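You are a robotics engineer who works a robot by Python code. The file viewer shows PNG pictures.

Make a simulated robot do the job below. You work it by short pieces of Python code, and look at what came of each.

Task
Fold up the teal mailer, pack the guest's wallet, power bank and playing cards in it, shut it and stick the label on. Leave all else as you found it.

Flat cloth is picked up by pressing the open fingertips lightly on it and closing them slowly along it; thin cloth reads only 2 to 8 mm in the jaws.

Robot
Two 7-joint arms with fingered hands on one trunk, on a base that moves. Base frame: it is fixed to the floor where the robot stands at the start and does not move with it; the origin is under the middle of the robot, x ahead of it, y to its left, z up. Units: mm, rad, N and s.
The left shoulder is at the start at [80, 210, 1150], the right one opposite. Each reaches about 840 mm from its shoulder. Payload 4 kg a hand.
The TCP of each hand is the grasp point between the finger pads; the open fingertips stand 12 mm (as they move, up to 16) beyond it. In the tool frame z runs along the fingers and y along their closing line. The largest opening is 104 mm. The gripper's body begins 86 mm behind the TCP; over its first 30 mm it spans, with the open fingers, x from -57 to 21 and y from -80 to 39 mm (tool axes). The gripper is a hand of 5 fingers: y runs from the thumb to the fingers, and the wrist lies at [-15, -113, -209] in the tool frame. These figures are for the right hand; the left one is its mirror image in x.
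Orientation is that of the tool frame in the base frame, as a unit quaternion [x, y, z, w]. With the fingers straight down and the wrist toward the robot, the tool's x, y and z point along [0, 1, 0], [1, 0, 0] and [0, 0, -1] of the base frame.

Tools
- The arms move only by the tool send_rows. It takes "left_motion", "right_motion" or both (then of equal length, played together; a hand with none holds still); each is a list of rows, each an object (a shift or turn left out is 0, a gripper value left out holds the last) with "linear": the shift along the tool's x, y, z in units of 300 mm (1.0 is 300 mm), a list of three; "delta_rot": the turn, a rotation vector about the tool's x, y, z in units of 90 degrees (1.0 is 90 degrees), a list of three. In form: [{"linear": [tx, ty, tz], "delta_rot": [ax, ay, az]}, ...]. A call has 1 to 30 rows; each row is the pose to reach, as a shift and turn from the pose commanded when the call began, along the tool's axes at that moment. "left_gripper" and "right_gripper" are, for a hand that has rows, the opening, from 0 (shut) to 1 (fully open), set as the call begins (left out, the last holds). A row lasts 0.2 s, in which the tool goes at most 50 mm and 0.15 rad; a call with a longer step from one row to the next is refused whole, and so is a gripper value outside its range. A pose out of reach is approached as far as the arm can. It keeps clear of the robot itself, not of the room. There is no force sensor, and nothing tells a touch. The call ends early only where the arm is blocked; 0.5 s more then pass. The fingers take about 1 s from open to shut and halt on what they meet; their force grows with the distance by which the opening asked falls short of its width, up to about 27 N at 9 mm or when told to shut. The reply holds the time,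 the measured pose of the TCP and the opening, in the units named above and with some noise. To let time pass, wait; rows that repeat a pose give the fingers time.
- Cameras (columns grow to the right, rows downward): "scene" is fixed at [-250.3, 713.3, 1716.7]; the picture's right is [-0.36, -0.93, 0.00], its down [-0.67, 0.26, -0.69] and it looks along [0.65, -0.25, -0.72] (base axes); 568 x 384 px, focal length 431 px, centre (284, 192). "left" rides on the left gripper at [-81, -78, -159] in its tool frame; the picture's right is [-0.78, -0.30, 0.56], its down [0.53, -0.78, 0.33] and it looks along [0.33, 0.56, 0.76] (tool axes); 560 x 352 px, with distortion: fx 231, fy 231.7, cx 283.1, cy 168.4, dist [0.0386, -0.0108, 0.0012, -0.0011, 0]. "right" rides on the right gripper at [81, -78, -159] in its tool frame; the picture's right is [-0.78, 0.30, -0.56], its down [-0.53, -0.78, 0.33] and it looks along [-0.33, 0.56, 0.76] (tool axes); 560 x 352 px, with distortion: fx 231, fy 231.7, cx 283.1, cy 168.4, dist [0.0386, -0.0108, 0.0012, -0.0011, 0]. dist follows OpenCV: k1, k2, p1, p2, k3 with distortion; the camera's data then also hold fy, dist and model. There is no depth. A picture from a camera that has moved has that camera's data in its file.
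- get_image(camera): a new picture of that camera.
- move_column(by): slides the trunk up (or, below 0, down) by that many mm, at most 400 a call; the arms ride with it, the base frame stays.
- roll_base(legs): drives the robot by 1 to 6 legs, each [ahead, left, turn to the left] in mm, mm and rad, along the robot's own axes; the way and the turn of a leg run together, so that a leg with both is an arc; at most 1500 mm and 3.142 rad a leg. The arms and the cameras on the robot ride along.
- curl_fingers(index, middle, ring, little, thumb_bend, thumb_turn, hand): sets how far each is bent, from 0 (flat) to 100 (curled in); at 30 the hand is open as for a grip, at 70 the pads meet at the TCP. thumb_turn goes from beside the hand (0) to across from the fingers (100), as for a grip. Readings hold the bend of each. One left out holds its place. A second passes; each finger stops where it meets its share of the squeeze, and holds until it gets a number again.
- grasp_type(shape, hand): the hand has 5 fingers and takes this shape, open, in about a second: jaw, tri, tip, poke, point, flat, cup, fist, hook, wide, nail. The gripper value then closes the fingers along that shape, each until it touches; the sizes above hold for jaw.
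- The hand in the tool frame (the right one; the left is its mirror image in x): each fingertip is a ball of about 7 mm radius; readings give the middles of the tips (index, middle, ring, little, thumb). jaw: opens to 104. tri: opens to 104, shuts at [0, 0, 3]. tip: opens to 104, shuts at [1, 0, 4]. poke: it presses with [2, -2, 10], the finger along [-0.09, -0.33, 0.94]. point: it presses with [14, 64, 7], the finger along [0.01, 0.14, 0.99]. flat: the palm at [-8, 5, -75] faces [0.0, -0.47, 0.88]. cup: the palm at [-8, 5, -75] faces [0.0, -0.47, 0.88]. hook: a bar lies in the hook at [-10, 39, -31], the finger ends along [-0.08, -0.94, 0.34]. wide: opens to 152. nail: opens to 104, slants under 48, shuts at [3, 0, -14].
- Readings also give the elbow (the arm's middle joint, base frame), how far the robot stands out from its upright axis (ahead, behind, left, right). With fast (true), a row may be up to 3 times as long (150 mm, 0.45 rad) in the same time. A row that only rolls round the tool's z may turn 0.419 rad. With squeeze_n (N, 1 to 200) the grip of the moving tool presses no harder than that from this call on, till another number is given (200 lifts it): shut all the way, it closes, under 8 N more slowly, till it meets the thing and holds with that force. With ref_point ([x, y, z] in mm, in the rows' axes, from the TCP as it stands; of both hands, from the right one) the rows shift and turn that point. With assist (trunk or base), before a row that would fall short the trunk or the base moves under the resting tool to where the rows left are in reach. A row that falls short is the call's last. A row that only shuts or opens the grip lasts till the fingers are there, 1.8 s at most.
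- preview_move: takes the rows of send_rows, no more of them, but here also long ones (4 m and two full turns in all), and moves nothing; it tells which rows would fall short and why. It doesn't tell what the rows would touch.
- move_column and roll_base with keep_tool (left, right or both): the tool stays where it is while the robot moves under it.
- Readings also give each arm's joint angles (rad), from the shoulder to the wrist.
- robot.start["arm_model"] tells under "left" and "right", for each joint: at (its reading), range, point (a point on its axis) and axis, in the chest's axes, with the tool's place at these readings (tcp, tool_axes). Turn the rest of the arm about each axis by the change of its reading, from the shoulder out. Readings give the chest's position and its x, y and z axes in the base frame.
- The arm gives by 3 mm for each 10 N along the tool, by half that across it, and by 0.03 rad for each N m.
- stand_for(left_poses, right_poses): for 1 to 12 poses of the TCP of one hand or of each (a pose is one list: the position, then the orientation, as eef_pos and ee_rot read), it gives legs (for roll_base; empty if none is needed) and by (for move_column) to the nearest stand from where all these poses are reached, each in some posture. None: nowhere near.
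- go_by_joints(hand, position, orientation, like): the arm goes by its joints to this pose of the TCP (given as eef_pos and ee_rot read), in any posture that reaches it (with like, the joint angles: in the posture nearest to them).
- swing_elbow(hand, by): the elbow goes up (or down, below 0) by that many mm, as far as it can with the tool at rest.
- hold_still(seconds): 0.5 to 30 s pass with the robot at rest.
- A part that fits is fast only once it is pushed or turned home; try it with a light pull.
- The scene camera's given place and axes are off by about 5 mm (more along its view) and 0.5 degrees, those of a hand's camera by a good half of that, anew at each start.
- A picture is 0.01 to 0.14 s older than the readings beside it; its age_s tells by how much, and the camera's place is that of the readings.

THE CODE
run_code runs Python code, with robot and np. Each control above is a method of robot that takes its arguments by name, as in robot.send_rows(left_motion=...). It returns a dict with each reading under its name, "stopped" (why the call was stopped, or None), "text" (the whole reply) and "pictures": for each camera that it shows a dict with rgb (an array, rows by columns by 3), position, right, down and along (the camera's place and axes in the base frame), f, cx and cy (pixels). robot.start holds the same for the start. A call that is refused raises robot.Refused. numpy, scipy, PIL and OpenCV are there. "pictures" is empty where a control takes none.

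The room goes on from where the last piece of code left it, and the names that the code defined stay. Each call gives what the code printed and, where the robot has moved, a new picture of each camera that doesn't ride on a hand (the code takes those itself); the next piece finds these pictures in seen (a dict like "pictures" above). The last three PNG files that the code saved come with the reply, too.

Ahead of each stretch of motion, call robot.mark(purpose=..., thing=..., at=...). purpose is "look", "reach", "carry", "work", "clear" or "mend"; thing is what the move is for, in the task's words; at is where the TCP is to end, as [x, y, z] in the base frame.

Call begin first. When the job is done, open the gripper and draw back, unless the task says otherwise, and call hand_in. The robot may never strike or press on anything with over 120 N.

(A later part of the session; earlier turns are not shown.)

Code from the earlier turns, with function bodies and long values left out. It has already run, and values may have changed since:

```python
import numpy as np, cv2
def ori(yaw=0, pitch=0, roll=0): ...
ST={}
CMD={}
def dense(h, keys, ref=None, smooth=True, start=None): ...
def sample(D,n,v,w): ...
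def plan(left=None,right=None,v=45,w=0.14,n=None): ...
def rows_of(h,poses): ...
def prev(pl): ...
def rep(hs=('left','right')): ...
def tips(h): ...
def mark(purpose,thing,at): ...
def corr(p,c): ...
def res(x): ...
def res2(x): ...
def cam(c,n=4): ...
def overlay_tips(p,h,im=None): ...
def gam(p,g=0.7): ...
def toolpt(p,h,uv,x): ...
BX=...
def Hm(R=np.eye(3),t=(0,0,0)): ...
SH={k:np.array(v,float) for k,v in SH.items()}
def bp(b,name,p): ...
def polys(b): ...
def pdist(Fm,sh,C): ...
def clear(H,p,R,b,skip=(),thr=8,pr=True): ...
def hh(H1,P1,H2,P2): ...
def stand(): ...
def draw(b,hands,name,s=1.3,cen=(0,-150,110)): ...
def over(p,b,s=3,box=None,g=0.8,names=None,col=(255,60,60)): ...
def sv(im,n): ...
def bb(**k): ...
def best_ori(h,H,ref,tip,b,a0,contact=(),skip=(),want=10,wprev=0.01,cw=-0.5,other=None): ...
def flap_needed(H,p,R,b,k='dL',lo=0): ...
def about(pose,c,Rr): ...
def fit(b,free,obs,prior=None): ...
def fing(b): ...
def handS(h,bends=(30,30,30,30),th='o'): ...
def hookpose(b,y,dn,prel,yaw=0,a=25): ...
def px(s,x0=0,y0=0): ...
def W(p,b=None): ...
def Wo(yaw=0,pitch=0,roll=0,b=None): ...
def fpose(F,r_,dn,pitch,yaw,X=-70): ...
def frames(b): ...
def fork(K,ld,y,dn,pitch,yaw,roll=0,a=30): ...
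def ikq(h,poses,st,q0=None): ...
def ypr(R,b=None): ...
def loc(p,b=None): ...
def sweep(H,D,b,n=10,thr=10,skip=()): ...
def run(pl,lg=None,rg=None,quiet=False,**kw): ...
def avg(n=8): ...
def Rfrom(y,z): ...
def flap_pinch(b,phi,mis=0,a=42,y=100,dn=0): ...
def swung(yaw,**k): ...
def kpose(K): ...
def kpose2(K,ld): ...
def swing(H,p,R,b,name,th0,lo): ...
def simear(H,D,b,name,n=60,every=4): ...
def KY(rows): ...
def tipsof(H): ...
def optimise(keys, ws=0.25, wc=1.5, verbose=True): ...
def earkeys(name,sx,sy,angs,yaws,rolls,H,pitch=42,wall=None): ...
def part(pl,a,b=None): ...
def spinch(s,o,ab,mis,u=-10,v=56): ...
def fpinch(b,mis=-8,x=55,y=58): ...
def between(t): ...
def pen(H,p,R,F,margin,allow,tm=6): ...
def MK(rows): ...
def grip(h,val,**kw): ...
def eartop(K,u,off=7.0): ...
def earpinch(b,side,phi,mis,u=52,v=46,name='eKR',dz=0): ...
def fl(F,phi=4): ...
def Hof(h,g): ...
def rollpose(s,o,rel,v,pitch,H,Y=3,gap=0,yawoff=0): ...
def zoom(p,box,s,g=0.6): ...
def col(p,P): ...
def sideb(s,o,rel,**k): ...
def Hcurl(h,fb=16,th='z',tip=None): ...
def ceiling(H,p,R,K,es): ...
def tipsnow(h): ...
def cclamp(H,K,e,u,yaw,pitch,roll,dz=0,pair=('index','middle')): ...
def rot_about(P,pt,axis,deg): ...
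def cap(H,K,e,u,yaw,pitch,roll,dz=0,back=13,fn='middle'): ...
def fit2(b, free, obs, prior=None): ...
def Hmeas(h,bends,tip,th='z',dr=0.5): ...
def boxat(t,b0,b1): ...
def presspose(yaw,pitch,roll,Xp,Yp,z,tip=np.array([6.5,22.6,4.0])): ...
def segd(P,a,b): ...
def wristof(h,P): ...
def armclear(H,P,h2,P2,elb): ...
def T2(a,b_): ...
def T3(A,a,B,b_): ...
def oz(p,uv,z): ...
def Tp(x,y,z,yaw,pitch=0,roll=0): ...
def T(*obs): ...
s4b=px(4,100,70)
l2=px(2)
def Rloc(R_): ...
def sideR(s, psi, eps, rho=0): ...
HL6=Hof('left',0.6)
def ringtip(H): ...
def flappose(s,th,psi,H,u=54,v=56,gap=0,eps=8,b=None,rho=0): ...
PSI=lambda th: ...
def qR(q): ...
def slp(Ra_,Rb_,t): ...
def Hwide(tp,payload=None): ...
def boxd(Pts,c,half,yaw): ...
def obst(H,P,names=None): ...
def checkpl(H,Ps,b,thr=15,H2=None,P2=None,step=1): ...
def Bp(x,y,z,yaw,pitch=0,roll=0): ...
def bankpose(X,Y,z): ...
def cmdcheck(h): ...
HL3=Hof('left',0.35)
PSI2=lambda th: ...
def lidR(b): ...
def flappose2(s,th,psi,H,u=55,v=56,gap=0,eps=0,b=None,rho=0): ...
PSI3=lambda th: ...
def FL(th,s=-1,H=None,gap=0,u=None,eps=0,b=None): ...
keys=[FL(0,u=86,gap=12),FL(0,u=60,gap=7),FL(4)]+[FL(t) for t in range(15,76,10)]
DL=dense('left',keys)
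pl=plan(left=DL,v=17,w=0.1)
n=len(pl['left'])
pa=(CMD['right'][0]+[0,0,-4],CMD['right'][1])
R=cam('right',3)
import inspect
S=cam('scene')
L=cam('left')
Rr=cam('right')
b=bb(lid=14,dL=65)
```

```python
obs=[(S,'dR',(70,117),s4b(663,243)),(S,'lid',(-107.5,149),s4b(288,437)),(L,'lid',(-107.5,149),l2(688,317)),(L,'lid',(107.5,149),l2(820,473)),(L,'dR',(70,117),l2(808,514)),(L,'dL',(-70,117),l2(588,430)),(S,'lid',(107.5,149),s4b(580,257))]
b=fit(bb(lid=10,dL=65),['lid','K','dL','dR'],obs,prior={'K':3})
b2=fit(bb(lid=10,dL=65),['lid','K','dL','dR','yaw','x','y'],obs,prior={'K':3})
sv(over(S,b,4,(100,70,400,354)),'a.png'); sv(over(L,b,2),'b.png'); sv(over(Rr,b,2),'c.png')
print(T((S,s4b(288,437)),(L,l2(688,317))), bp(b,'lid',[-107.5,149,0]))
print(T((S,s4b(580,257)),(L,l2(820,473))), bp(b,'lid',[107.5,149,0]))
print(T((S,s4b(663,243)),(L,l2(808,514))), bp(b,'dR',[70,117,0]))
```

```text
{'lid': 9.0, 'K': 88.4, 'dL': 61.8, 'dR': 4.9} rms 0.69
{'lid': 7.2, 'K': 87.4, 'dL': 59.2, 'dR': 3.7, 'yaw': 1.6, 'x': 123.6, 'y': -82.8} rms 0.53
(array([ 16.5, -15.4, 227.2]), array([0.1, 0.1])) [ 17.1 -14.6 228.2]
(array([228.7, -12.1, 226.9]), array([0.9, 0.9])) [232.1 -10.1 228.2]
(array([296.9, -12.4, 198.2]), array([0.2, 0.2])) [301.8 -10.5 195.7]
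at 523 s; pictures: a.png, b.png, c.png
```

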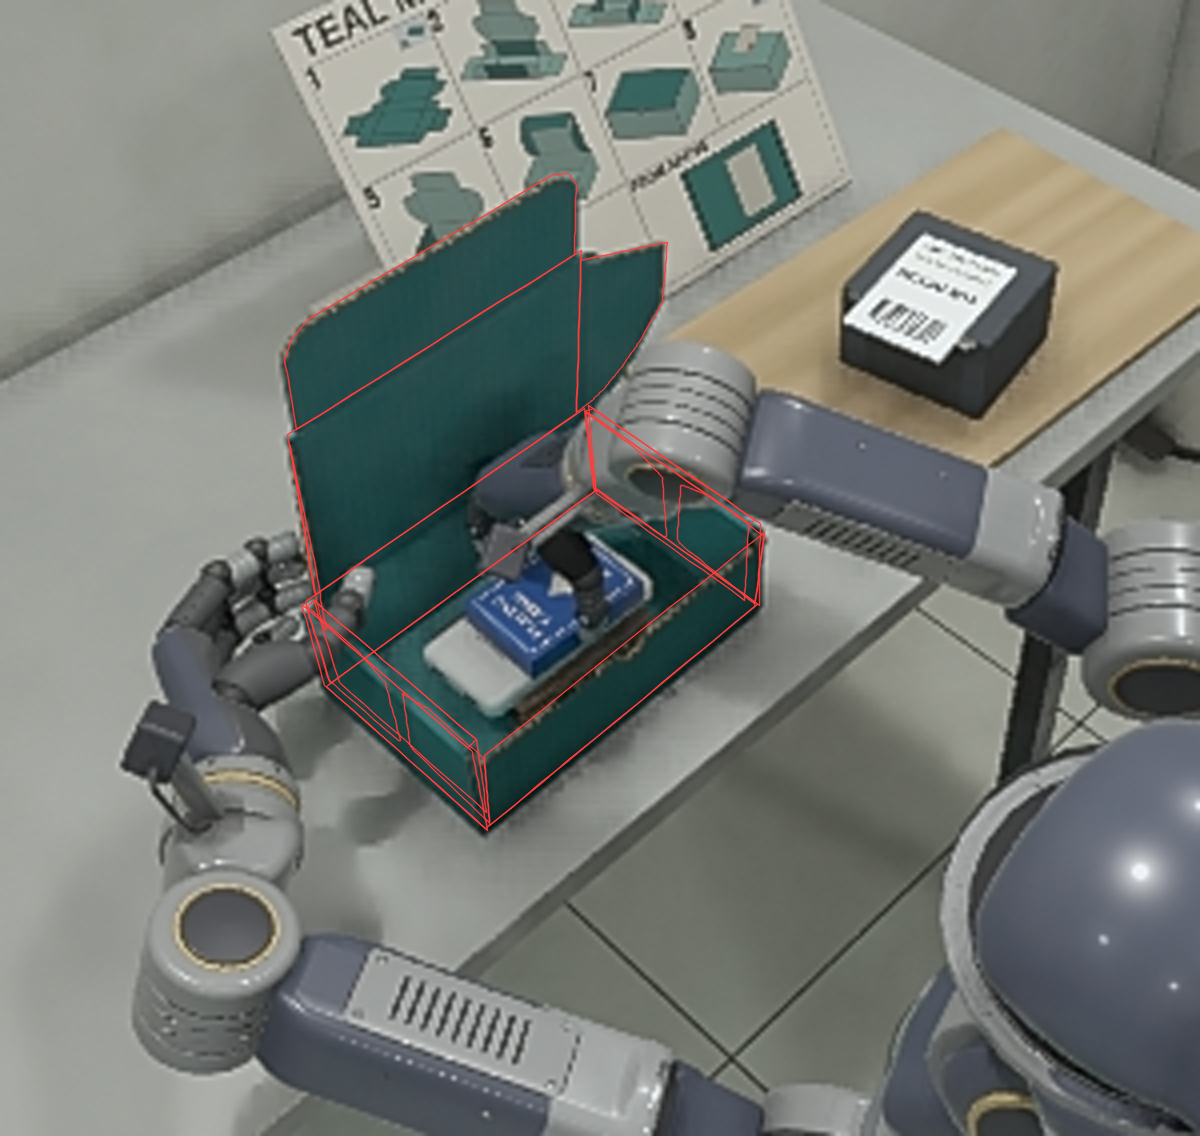

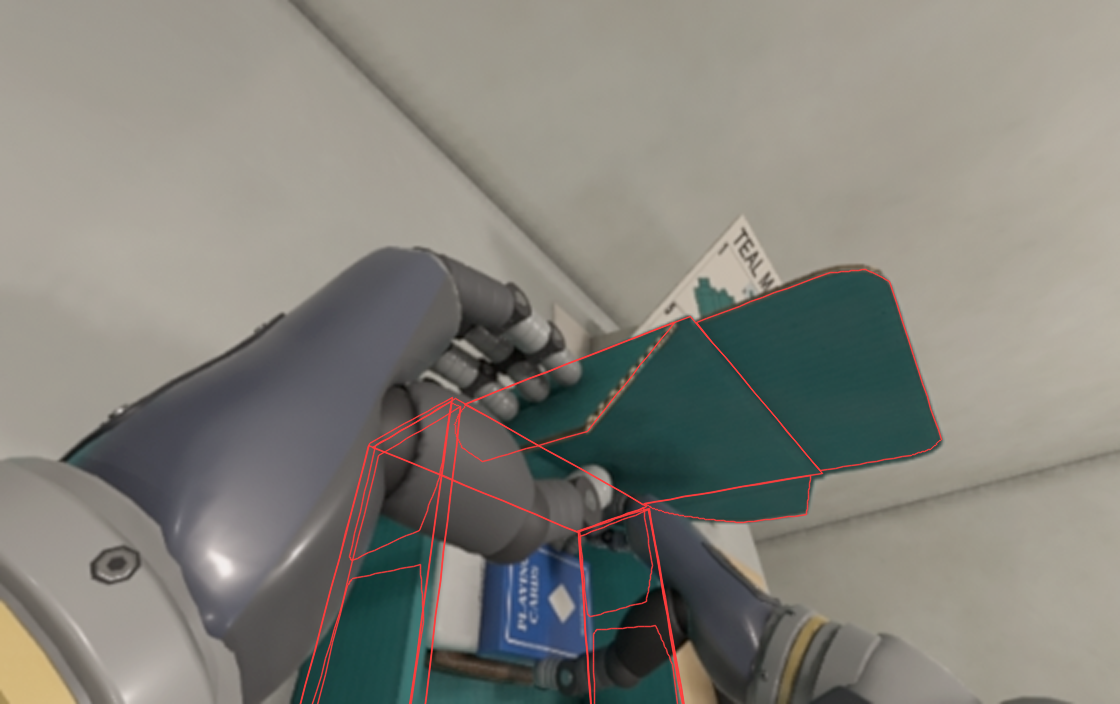

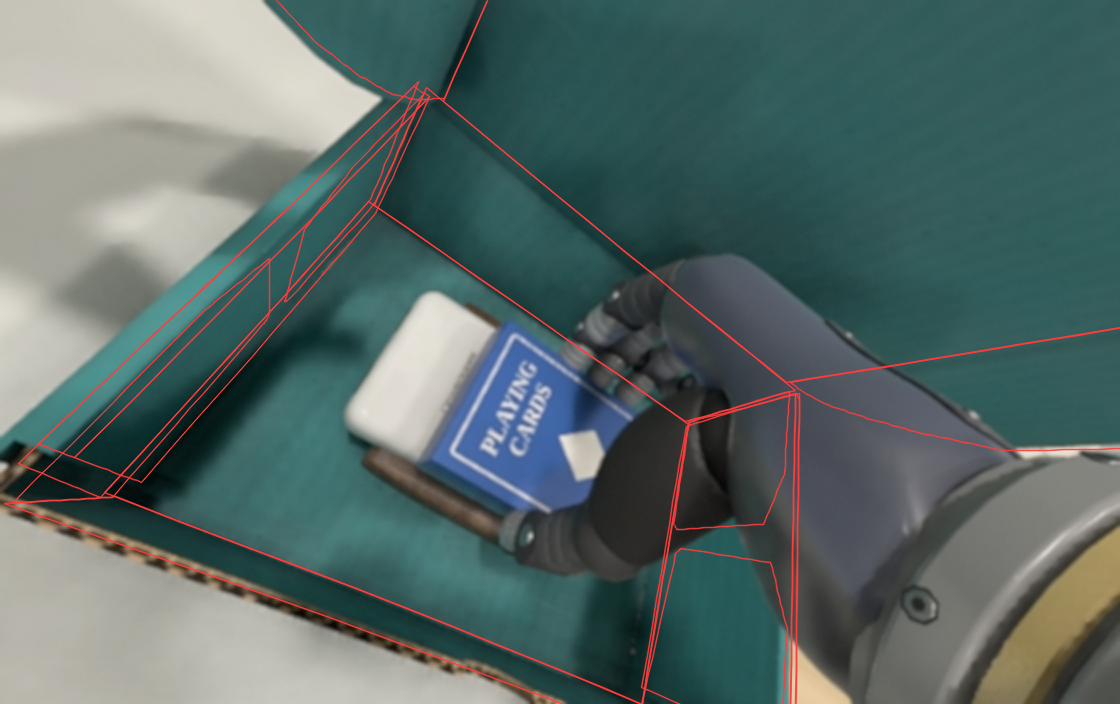

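```python
BX.update(K=88.4)
bnow=b
def inframe(b,nm,P): 
    F_=frames(b)[nm]; return (np.atleast_2d(P)-F_[:3,3])@F_[:3,:3]
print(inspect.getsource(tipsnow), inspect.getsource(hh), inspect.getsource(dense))
print(inframe(bnow,'dL',tipsnow('left')).round(1))
HRw=Hwide(np.array(ST['right_tips']) if 'right_tips' in ST else None) if False else None
print([k for k in ST]); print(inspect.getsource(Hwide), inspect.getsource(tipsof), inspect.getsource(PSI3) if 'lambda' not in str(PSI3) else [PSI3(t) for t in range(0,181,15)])
```

```text
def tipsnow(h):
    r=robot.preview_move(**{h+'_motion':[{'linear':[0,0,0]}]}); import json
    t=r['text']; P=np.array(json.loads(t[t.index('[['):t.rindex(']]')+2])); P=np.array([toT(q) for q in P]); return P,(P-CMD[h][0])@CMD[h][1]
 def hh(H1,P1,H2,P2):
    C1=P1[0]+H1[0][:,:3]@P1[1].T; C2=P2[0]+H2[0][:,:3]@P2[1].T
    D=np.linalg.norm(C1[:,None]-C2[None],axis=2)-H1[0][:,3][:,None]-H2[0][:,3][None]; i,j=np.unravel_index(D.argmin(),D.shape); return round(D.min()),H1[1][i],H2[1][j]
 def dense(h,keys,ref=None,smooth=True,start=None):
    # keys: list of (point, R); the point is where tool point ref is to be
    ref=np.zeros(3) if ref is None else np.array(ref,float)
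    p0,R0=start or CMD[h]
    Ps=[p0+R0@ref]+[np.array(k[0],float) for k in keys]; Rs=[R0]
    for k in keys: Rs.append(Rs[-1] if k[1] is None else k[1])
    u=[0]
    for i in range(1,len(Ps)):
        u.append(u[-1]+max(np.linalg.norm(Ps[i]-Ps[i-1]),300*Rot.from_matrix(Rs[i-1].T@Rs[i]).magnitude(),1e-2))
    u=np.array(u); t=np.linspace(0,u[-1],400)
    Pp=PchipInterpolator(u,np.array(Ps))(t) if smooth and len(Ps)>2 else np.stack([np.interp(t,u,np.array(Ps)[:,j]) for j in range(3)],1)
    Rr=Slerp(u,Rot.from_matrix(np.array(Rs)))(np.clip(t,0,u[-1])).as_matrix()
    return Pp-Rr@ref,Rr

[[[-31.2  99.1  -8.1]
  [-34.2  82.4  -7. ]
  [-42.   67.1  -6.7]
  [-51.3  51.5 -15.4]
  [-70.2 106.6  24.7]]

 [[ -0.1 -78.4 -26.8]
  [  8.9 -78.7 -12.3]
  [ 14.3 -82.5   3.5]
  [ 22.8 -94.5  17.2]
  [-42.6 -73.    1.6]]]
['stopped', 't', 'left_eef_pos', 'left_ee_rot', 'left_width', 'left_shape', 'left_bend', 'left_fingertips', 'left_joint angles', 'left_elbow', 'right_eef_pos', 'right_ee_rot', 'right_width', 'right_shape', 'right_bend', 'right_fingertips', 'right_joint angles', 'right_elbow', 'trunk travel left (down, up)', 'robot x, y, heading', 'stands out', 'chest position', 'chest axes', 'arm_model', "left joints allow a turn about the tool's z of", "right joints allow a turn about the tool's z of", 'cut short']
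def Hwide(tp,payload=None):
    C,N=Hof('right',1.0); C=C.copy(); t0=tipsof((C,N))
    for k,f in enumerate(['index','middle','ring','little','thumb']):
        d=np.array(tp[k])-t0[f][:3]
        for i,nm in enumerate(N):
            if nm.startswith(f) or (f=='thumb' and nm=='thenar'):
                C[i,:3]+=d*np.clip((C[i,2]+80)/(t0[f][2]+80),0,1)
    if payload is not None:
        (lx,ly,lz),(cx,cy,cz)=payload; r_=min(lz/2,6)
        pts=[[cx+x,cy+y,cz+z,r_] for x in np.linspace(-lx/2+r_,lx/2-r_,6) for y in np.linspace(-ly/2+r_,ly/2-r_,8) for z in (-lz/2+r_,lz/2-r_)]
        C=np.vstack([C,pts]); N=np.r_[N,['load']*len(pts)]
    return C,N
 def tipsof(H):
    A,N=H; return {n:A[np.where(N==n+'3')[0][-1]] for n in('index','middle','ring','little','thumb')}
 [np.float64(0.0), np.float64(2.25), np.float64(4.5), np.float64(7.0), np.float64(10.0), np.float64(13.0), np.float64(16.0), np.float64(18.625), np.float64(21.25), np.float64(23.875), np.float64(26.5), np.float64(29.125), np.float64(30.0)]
at 523 s; pictures: scene
```

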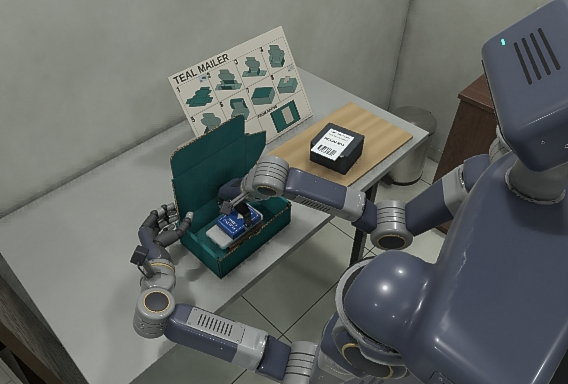

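```python
tpR=tipsnow('right')[1]; print(tpR.round(1)); HRw=Hwide(tpR)
ths=list(range(85,171,10))
for th in ths:
    P=FL(th); bt=bb(dL=th)
    print(th,np.round(P[0]),np.round(ypr(P[1])),clear(HL3,P[0],P[1],bt,thr=12),hh(HL3,P,HRw,CMD['right']), '| R:',clear(HRw,*CMD['right'],bt,thr=15))
print(clear(HRw,*CMD['right'],bnow,thr=20))
```

```text
[[  5.3  32.4   1.8]
 [-11.3  32.3   1.8]
 [-27.4  31.3  -1.2]
 [-42.5  39.7 -14.2]
 [ -0.8 -43.5  -0.2]]
85 [  8. -65. 172.] [ 92. -76. -83.] dL:-0(middle3) (55, np.str_('thumb2'), np.str_('camera')) | R: 
95 [ 18. -66. 172.] [ 91. -73. -84.] dL:-0(index3) (48, np.str_('thumb2'), np.str_('camera')) | R: 
105 [ 28. -65. 172.] [ 91. -71. -84.] dL:-0(index3) (43, np.str_('thumb2'), np.str_('camera')) | R: 
115 [ 38. -63. 171.] [ 91. -70. -84.] dL:-0(middle3) (41, np.str_('thumb2'), np.str_('camera')) | R: 
125 [ 48. -59. 171.] [ 91. -68. -84.] dL:-0(index3) (40, np.str_('thumb2'), np.str_('camera')) | R: 
135 [ 57. -54. 170.] [ 91. -66. -84.] dL:-0(index3) (35, np.str_('thumb3'), np.str_('palm')) | R: 
145 [ 64. -47. 170.] [ 91. -64. -84.] dL:-0(index3) (29, np.str_('thumb3'), np.str_('palm')) | R: 
155 [ 71. -40. 169.] [ 91. -63. -84.] dL:-0(index3) (25, np.str_('thumb3'), np.str_('palm')) | R: 
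165 [ 76. -31. 168.] [ 91. -61. -84.] dL:-0(index3) (23, np.str_('flange'), np.str_('camera')) | R:
at 523 s; pictures: scene
```

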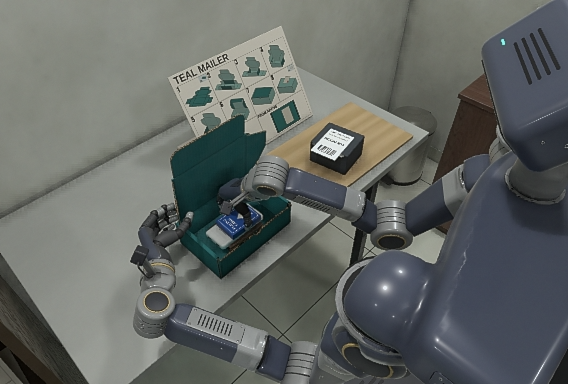

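```python
keys=[FL(t) for t in range(85,136,10)]
pl=plan(left=dense('left',keys),v=14); print(len(pl['left'])); print(prev(pl))
mark('work','left dust flap of the mailer',keys[-1][0])
r=run(pl)
S=cam('scene'); L=cam('left')
b=bb(dL=135)
sv(over(S,b,4,(100,70,400,354)),'a.png'); sv(over(L,b,2),'b.png')
```

```text
6
preview 6 rows: every row is in reach
left fingertips at the last pose, as now bent (base frame): [[454.0, 663.0, 1016.0], [454.0, 664.0, 999.0], [448.0, 665.0, 983.0], [439.0, 674.0, 968.0], [420.0, 625.0, 1015.0]]
None
left at [ 56.3 -53.2 171.9] err [-0.3  0.9  1.5] rot err deg [ 0.3 -0.1 -0. ] w 37.6 elb [ -11.5 -511.    60. ] q [0.08, 0.21, 0.18, 1.7, 1.1, -0.86, 0.59]
at 525 s; pictures: scene, a.png, b.png
```

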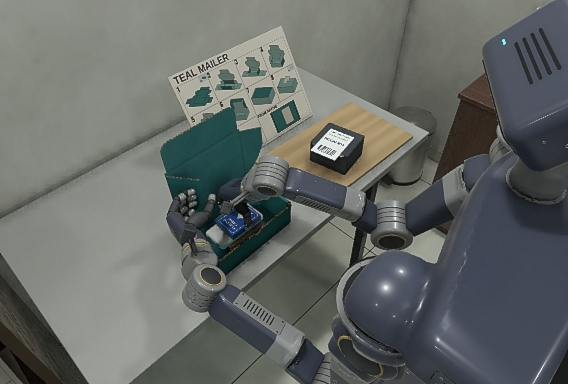

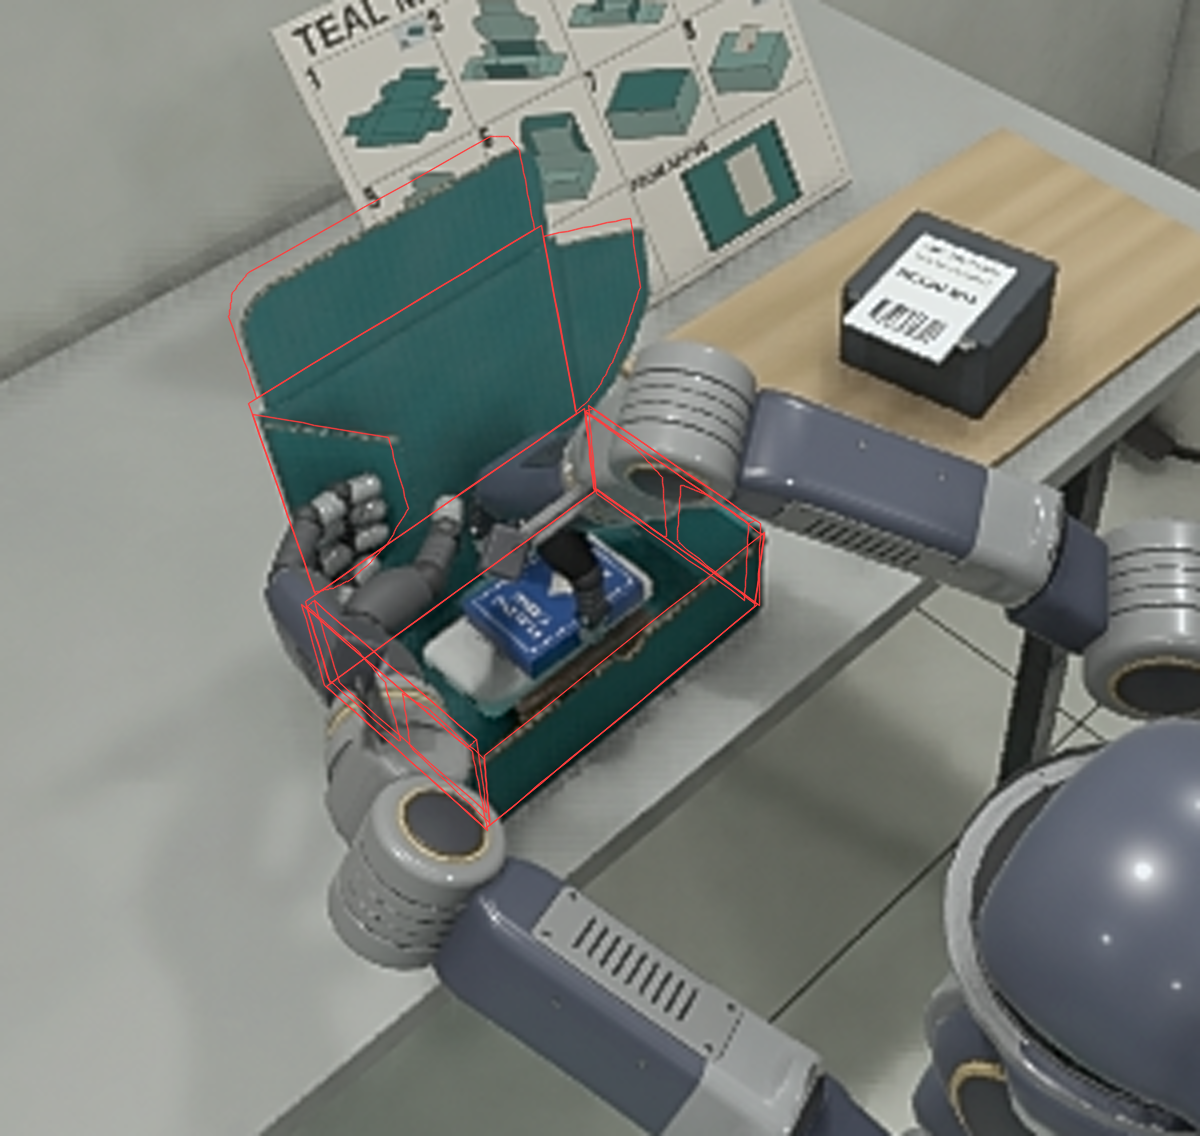

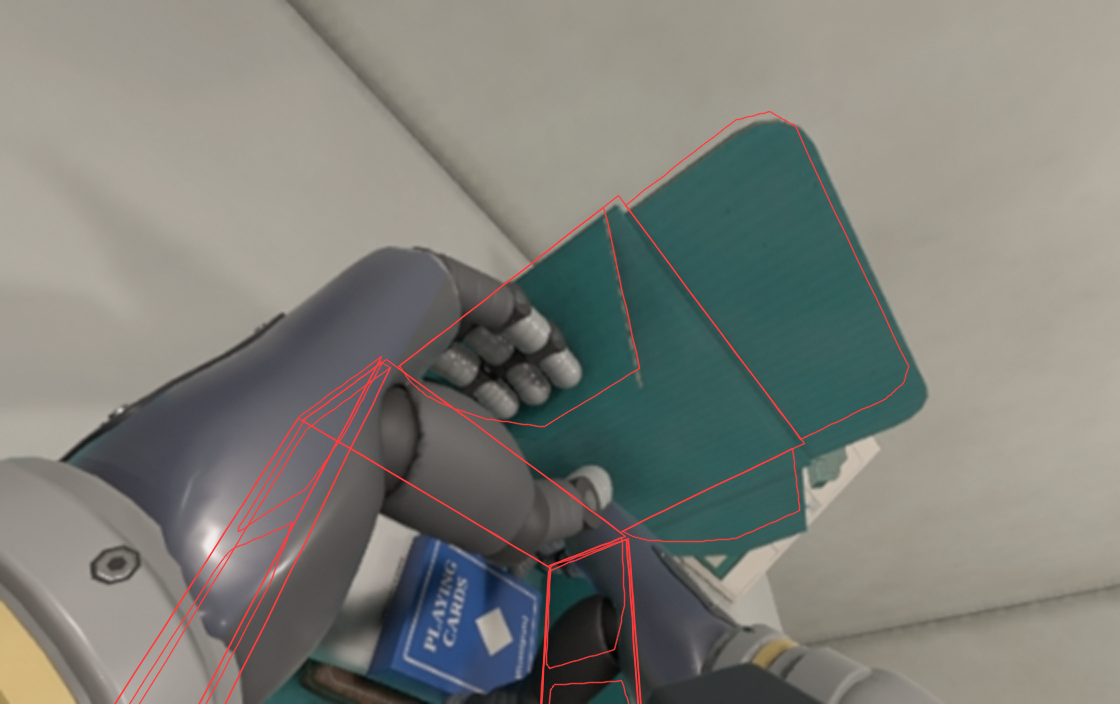

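```python
obs=[(S,'dR',(70,117),s4b(641,229)),(S,'lid',(-107.5,149),s4b(258,414)),(L,'lid',(-107.5,149),l2(619,204)),(L,'dR',(70,117),l2(806,531)),(L,'dL',(-70,117),l2(641,386)),(S,'dL',(-70,117),s4b(399,440)),(S,'dR',(0,141),s4b(556,243))]
b=fit(bb(lid=0,dL=135),['lid','dL','dR'],obs,prior={'K':3})
sv(over(S,b,4,(100,70,400,354)),'a.png'); sv(over(L,b,2),'b.png')
print(inframe(b,'dL',tipsnow('left')[0]).round(1))
```

```text
{'lid': 0.0, 'dL': 141.5, 'dR': 5.1} rms 0.66
[[-48.2  93.2  -8.9]
 [-48.1  76.2  -9.5]
 [-46.8  60.2 -13.5]
 [-39.8  45.  -24. ]
 [-92.6  91.  -32.4]]
at 525 s; pictures: scene, a.png, b.png
```

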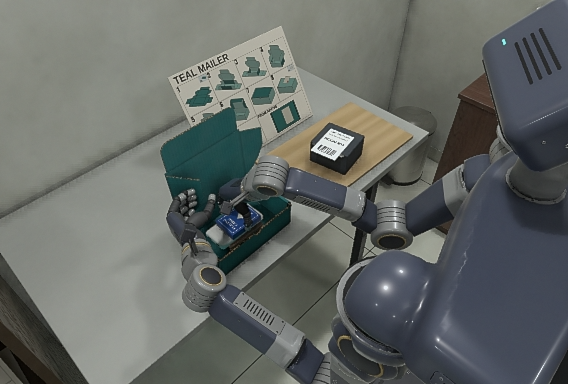

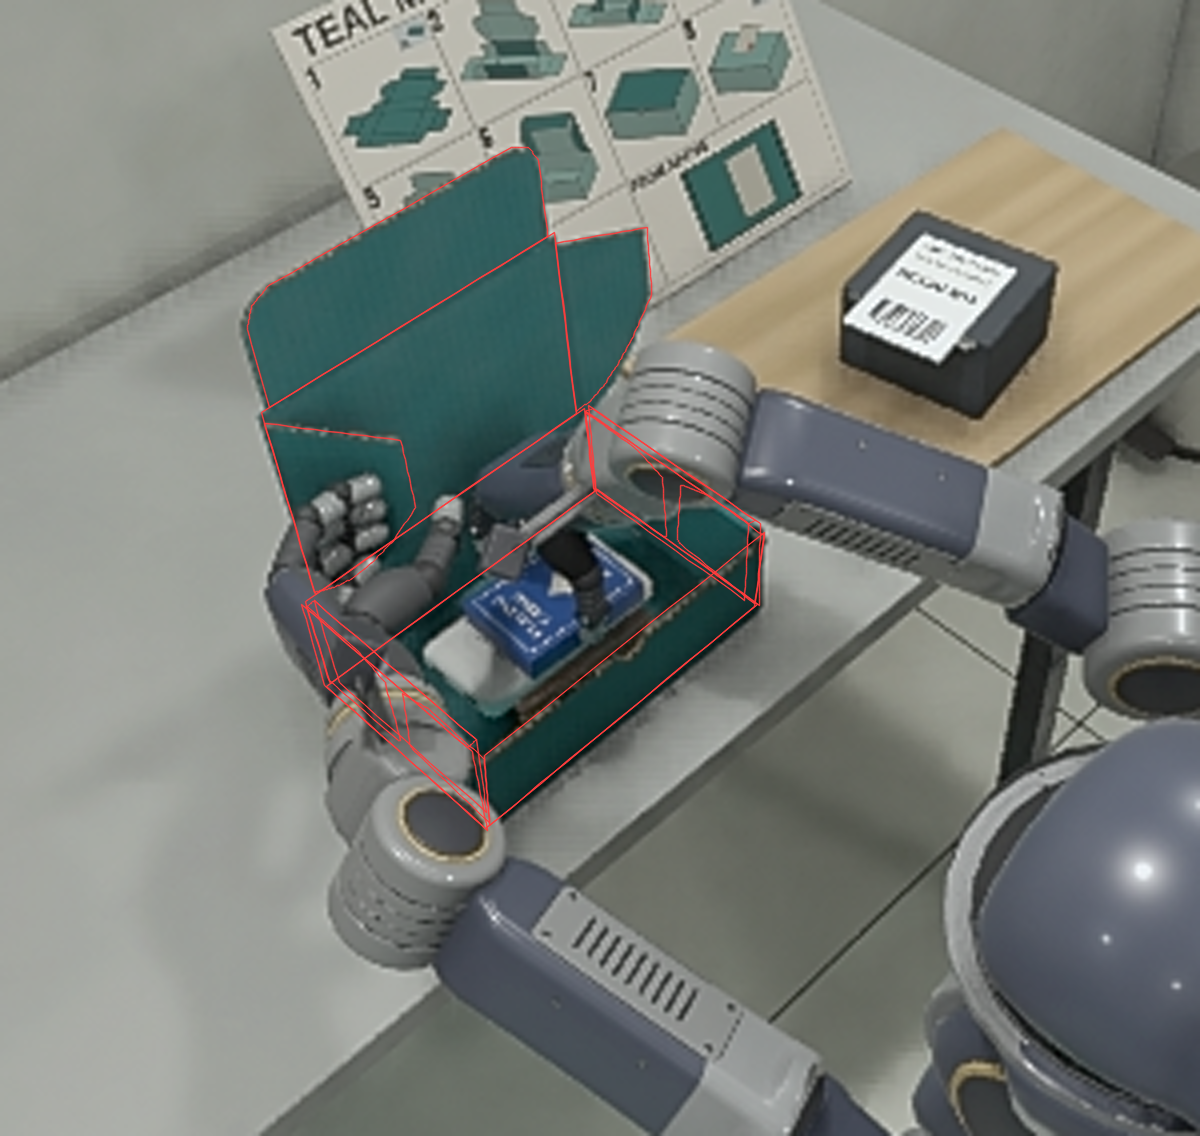

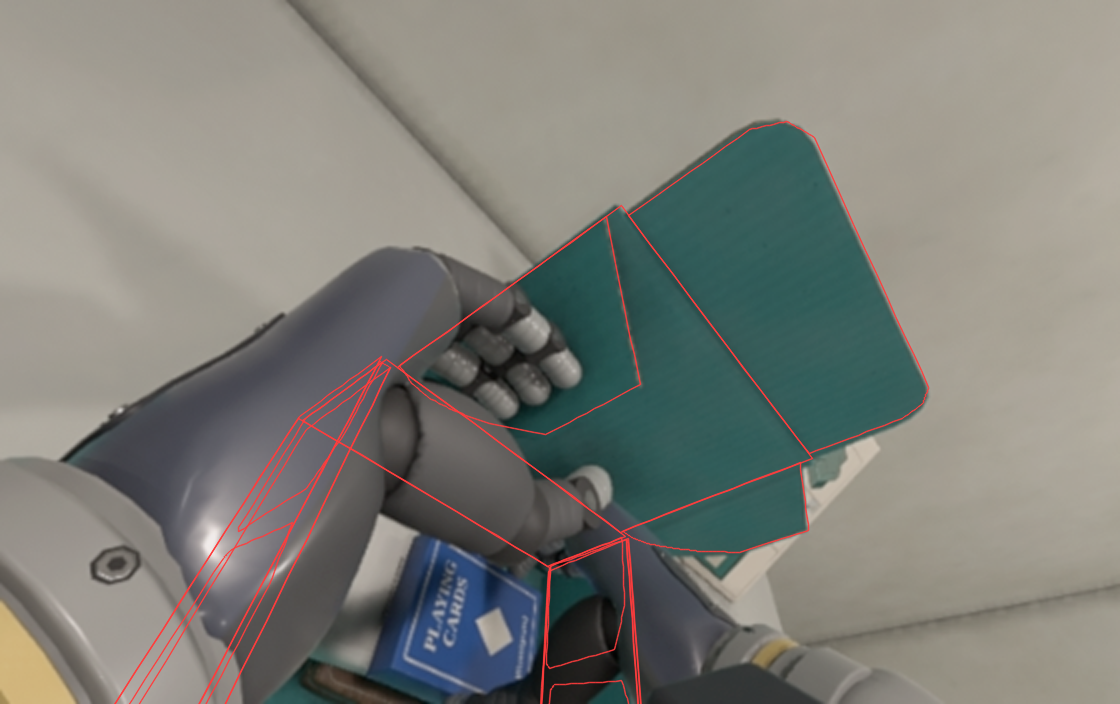

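```python
b0=bb(lid=-1,dR=5)
fw=[FL(t,b=b0) for t in (150,157)]
back=[FL(t,b=bb(lid=1)) for t in (145,130,115,100)]
Pe=FL(85,b=bb(lid=3),u=66,gap=6); Pe2=(Pe[0]+np.array([-2,-42,4.]),Pe[1])
for P,t in zip(fw+back+[Pe,Pe2],[150,157,145,130,115,100,83,83]):
    print(t,np.round(P[0]),np.round(ypr(P[1])),clear(HL3,P[0],P[1],bb(dL=t,lid=0),thr=25),hh(HL3,P,HRw,CMD['right']))
print(ST['stands out'],ST['trunk travel left (down, up)'],stand())
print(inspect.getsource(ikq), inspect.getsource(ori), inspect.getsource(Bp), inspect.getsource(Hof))
```

```text
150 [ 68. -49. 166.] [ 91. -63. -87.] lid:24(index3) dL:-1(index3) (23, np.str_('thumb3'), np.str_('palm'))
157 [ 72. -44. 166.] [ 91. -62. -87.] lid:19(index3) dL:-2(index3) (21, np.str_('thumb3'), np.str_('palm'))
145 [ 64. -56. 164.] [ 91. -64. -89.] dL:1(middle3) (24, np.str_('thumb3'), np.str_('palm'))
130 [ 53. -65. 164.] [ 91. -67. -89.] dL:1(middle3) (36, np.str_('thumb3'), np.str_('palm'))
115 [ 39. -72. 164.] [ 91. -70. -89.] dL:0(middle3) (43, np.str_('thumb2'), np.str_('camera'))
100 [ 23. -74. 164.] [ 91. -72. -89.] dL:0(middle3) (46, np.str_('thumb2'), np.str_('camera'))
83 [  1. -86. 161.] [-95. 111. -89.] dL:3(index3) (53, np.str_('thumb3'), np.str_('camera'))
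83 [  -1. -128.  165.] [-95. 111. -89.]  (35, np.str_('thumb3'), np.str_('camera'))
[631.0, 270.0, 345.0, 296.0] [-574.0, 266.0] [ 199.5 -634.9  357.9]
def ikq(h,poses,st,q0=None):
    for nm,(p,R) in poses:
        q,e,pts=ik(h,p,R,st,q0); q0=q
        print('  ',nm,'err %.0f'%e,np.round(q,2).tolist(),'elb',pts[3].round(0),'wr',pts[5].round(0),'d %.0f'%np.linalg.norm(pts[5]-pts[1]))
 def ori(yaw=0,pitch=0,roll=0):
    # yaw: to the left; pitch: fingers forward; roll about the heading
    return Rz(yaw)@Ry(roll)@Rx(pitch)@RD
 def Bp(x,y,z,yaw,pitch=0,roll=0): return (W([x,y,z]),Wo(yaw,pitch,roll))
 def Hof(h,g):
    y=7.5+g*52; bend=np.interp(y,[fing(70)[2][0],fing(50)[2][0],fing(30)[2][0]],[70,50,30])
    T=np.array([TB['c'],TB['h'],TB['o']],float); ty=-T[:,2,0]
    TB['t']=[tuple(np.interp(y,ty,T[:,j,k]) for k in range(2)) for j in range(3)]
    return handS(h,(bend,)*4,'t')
at 525 s; pictures: none, as the robot has not moved
```

```python
pl=plan(left=dense('left',fw),v=10); mark('work','left dust flap of the mailer',fw[-1][0]); r=run(pl)
S1=cam('scene',2); L1=cam('left',2)
keys=back+[Pe,Pe2]
pl=plan(left=dense('left',keys),v=28); print(len(pl['left'])); mark('clear','left dust flap of the mailer',Pe2[0]); r=run(pl)
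S=cam('scene'); L=cam('left')
sv(over(S1,bb(lid=-1,dL=157,dR=5),4,(100,70,400,354)),'c.png')
b=bb(lid=0,dL=83,dR=5)
sv(over(S,b,4,(100,70,400,354)),'a.png'); sv(over(L,b,2),'b.png')
```

```text
left at [ 69.7 -42.9 168.8] err [-2.2  0.6  3. ] rot err deg [-0.2  0.1 -0. ] w 35.9 elb [  -7.3 -520.7   58.7] q [0.02, 0.18, 0.15, 1.68, 1.09, -0.68, 0.55]
6
left at [  -2.7 -126.4  167.9] err [-2.1  2.   2.4] rot err deg [ 0.1 -0.1  0. ] w 37.5 elb [ -11.8 -531.1   54.4] q [0.28, 0.14, 0.3, 1.68, 1.46, -1.24, 0.24]
at 528 s; pictures: scene, c.png, a.png, b.png
```

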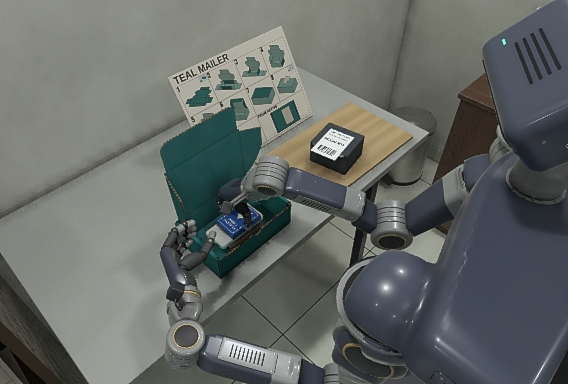

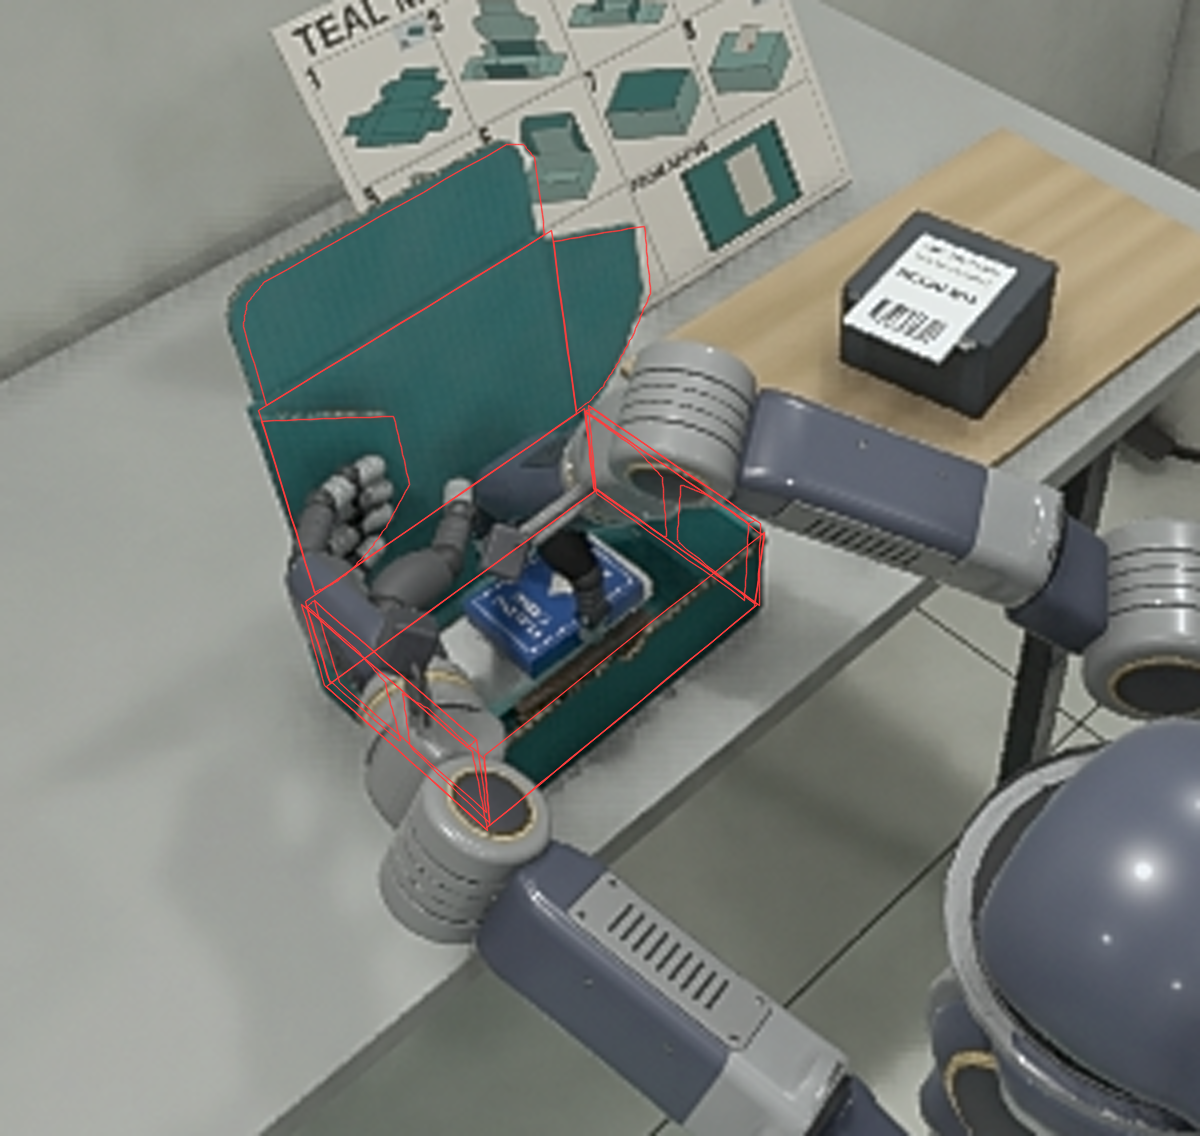

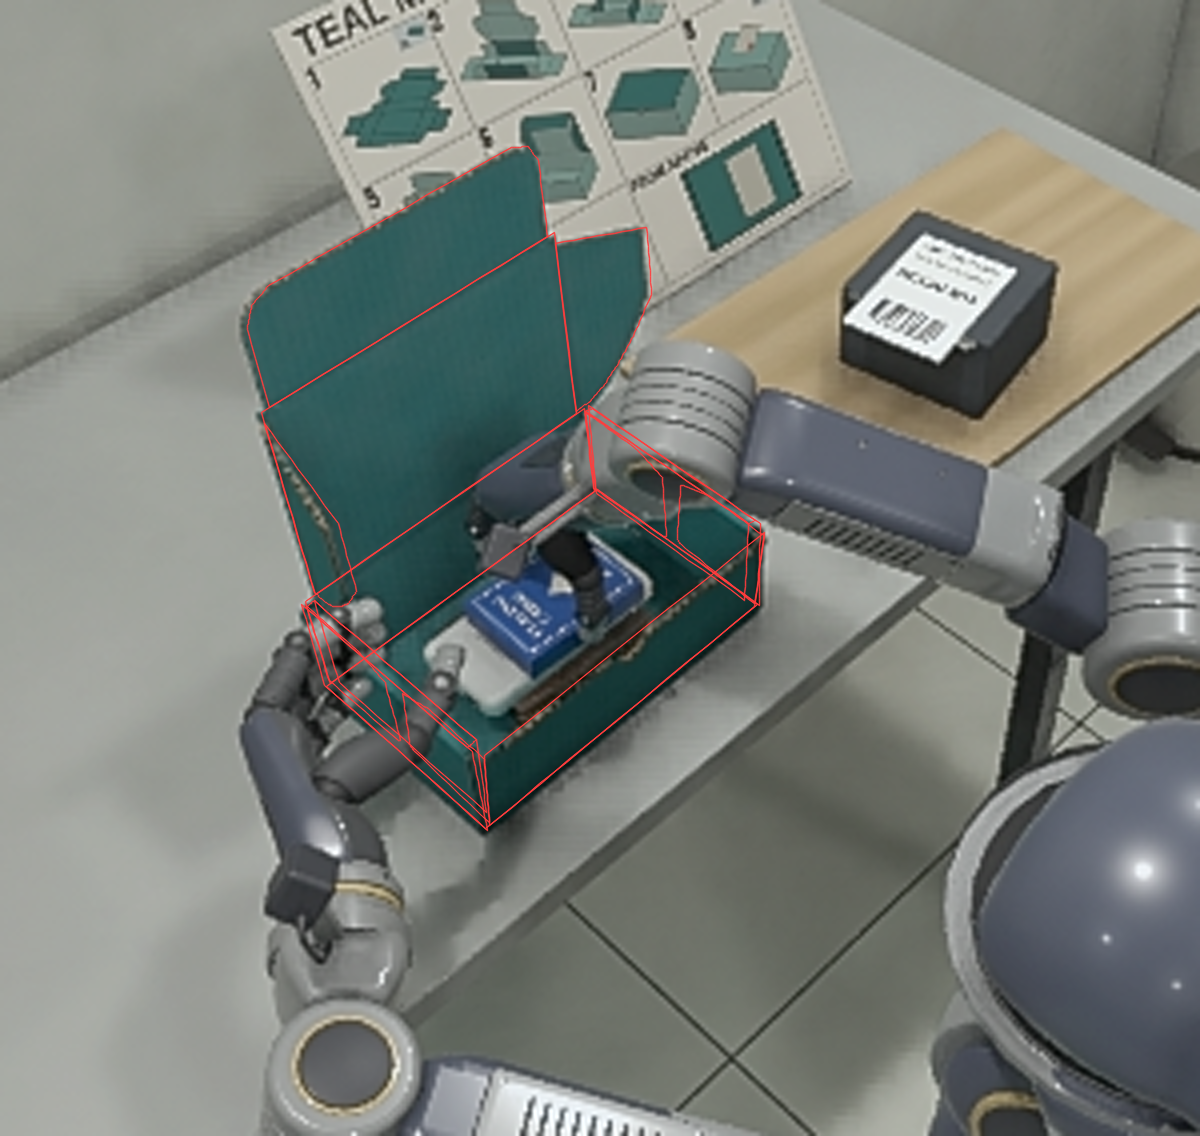

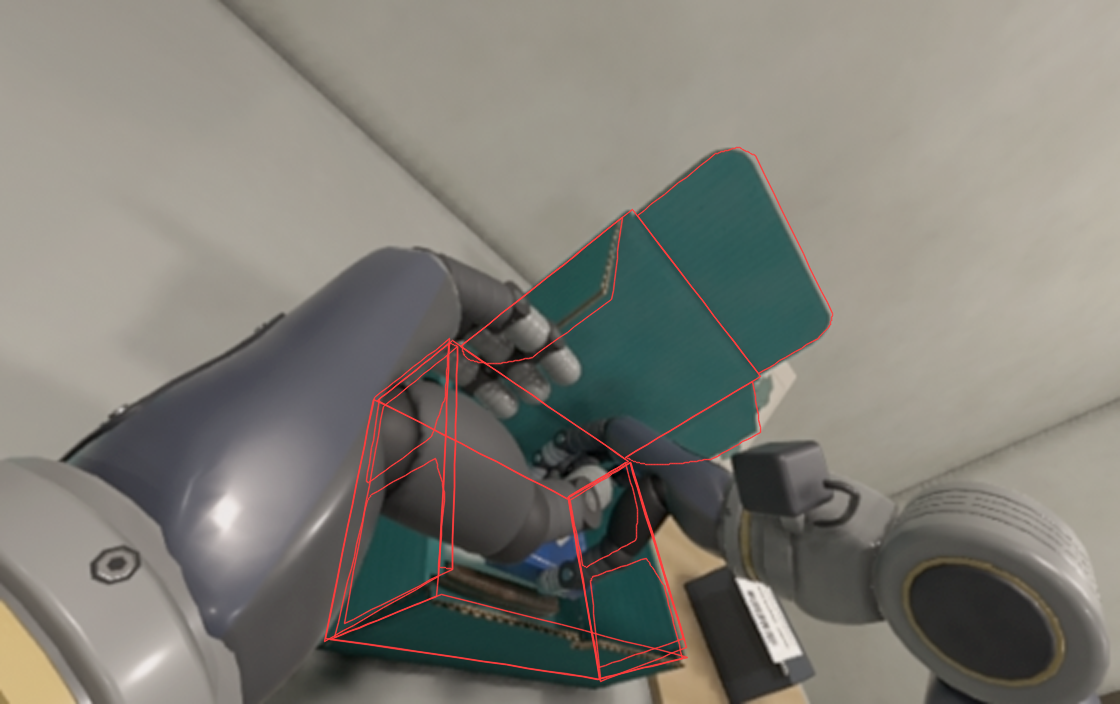

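```python
bm=fit(bb(lid=-1,dL=157,dR=5),['lid','dL'],[(S1,'lid',(-107.5,149),s4b(248,404)),(S1,'dL',(-70,117),s4b(388,413)),(S1,'dR',(70,117),s4b(634,225))])
br=fit(bb(lid=0,dL=80,dR=5),['lid','dL'],[(S,'lid',(-107.5,149),s4b(260,413)),(S,'dL',(-70,117),s4b(327,527)),(L,'dL',(-70,117),l2(604,292)),(L,'lid',(-107.5,149),l2(628,210))])
sv(zoom(L,(220,80,360,200),7),'a.png'); sv(over(S,br,8,(150,160,230,260)),'b.png')
```

```text
{'lid': -4.4, 'dL': 153.1} rms 0.43
{'lid': 0.1, 'dL': 78.3} rms 0.75
at 528 s; pictures: a.png, b.png
```

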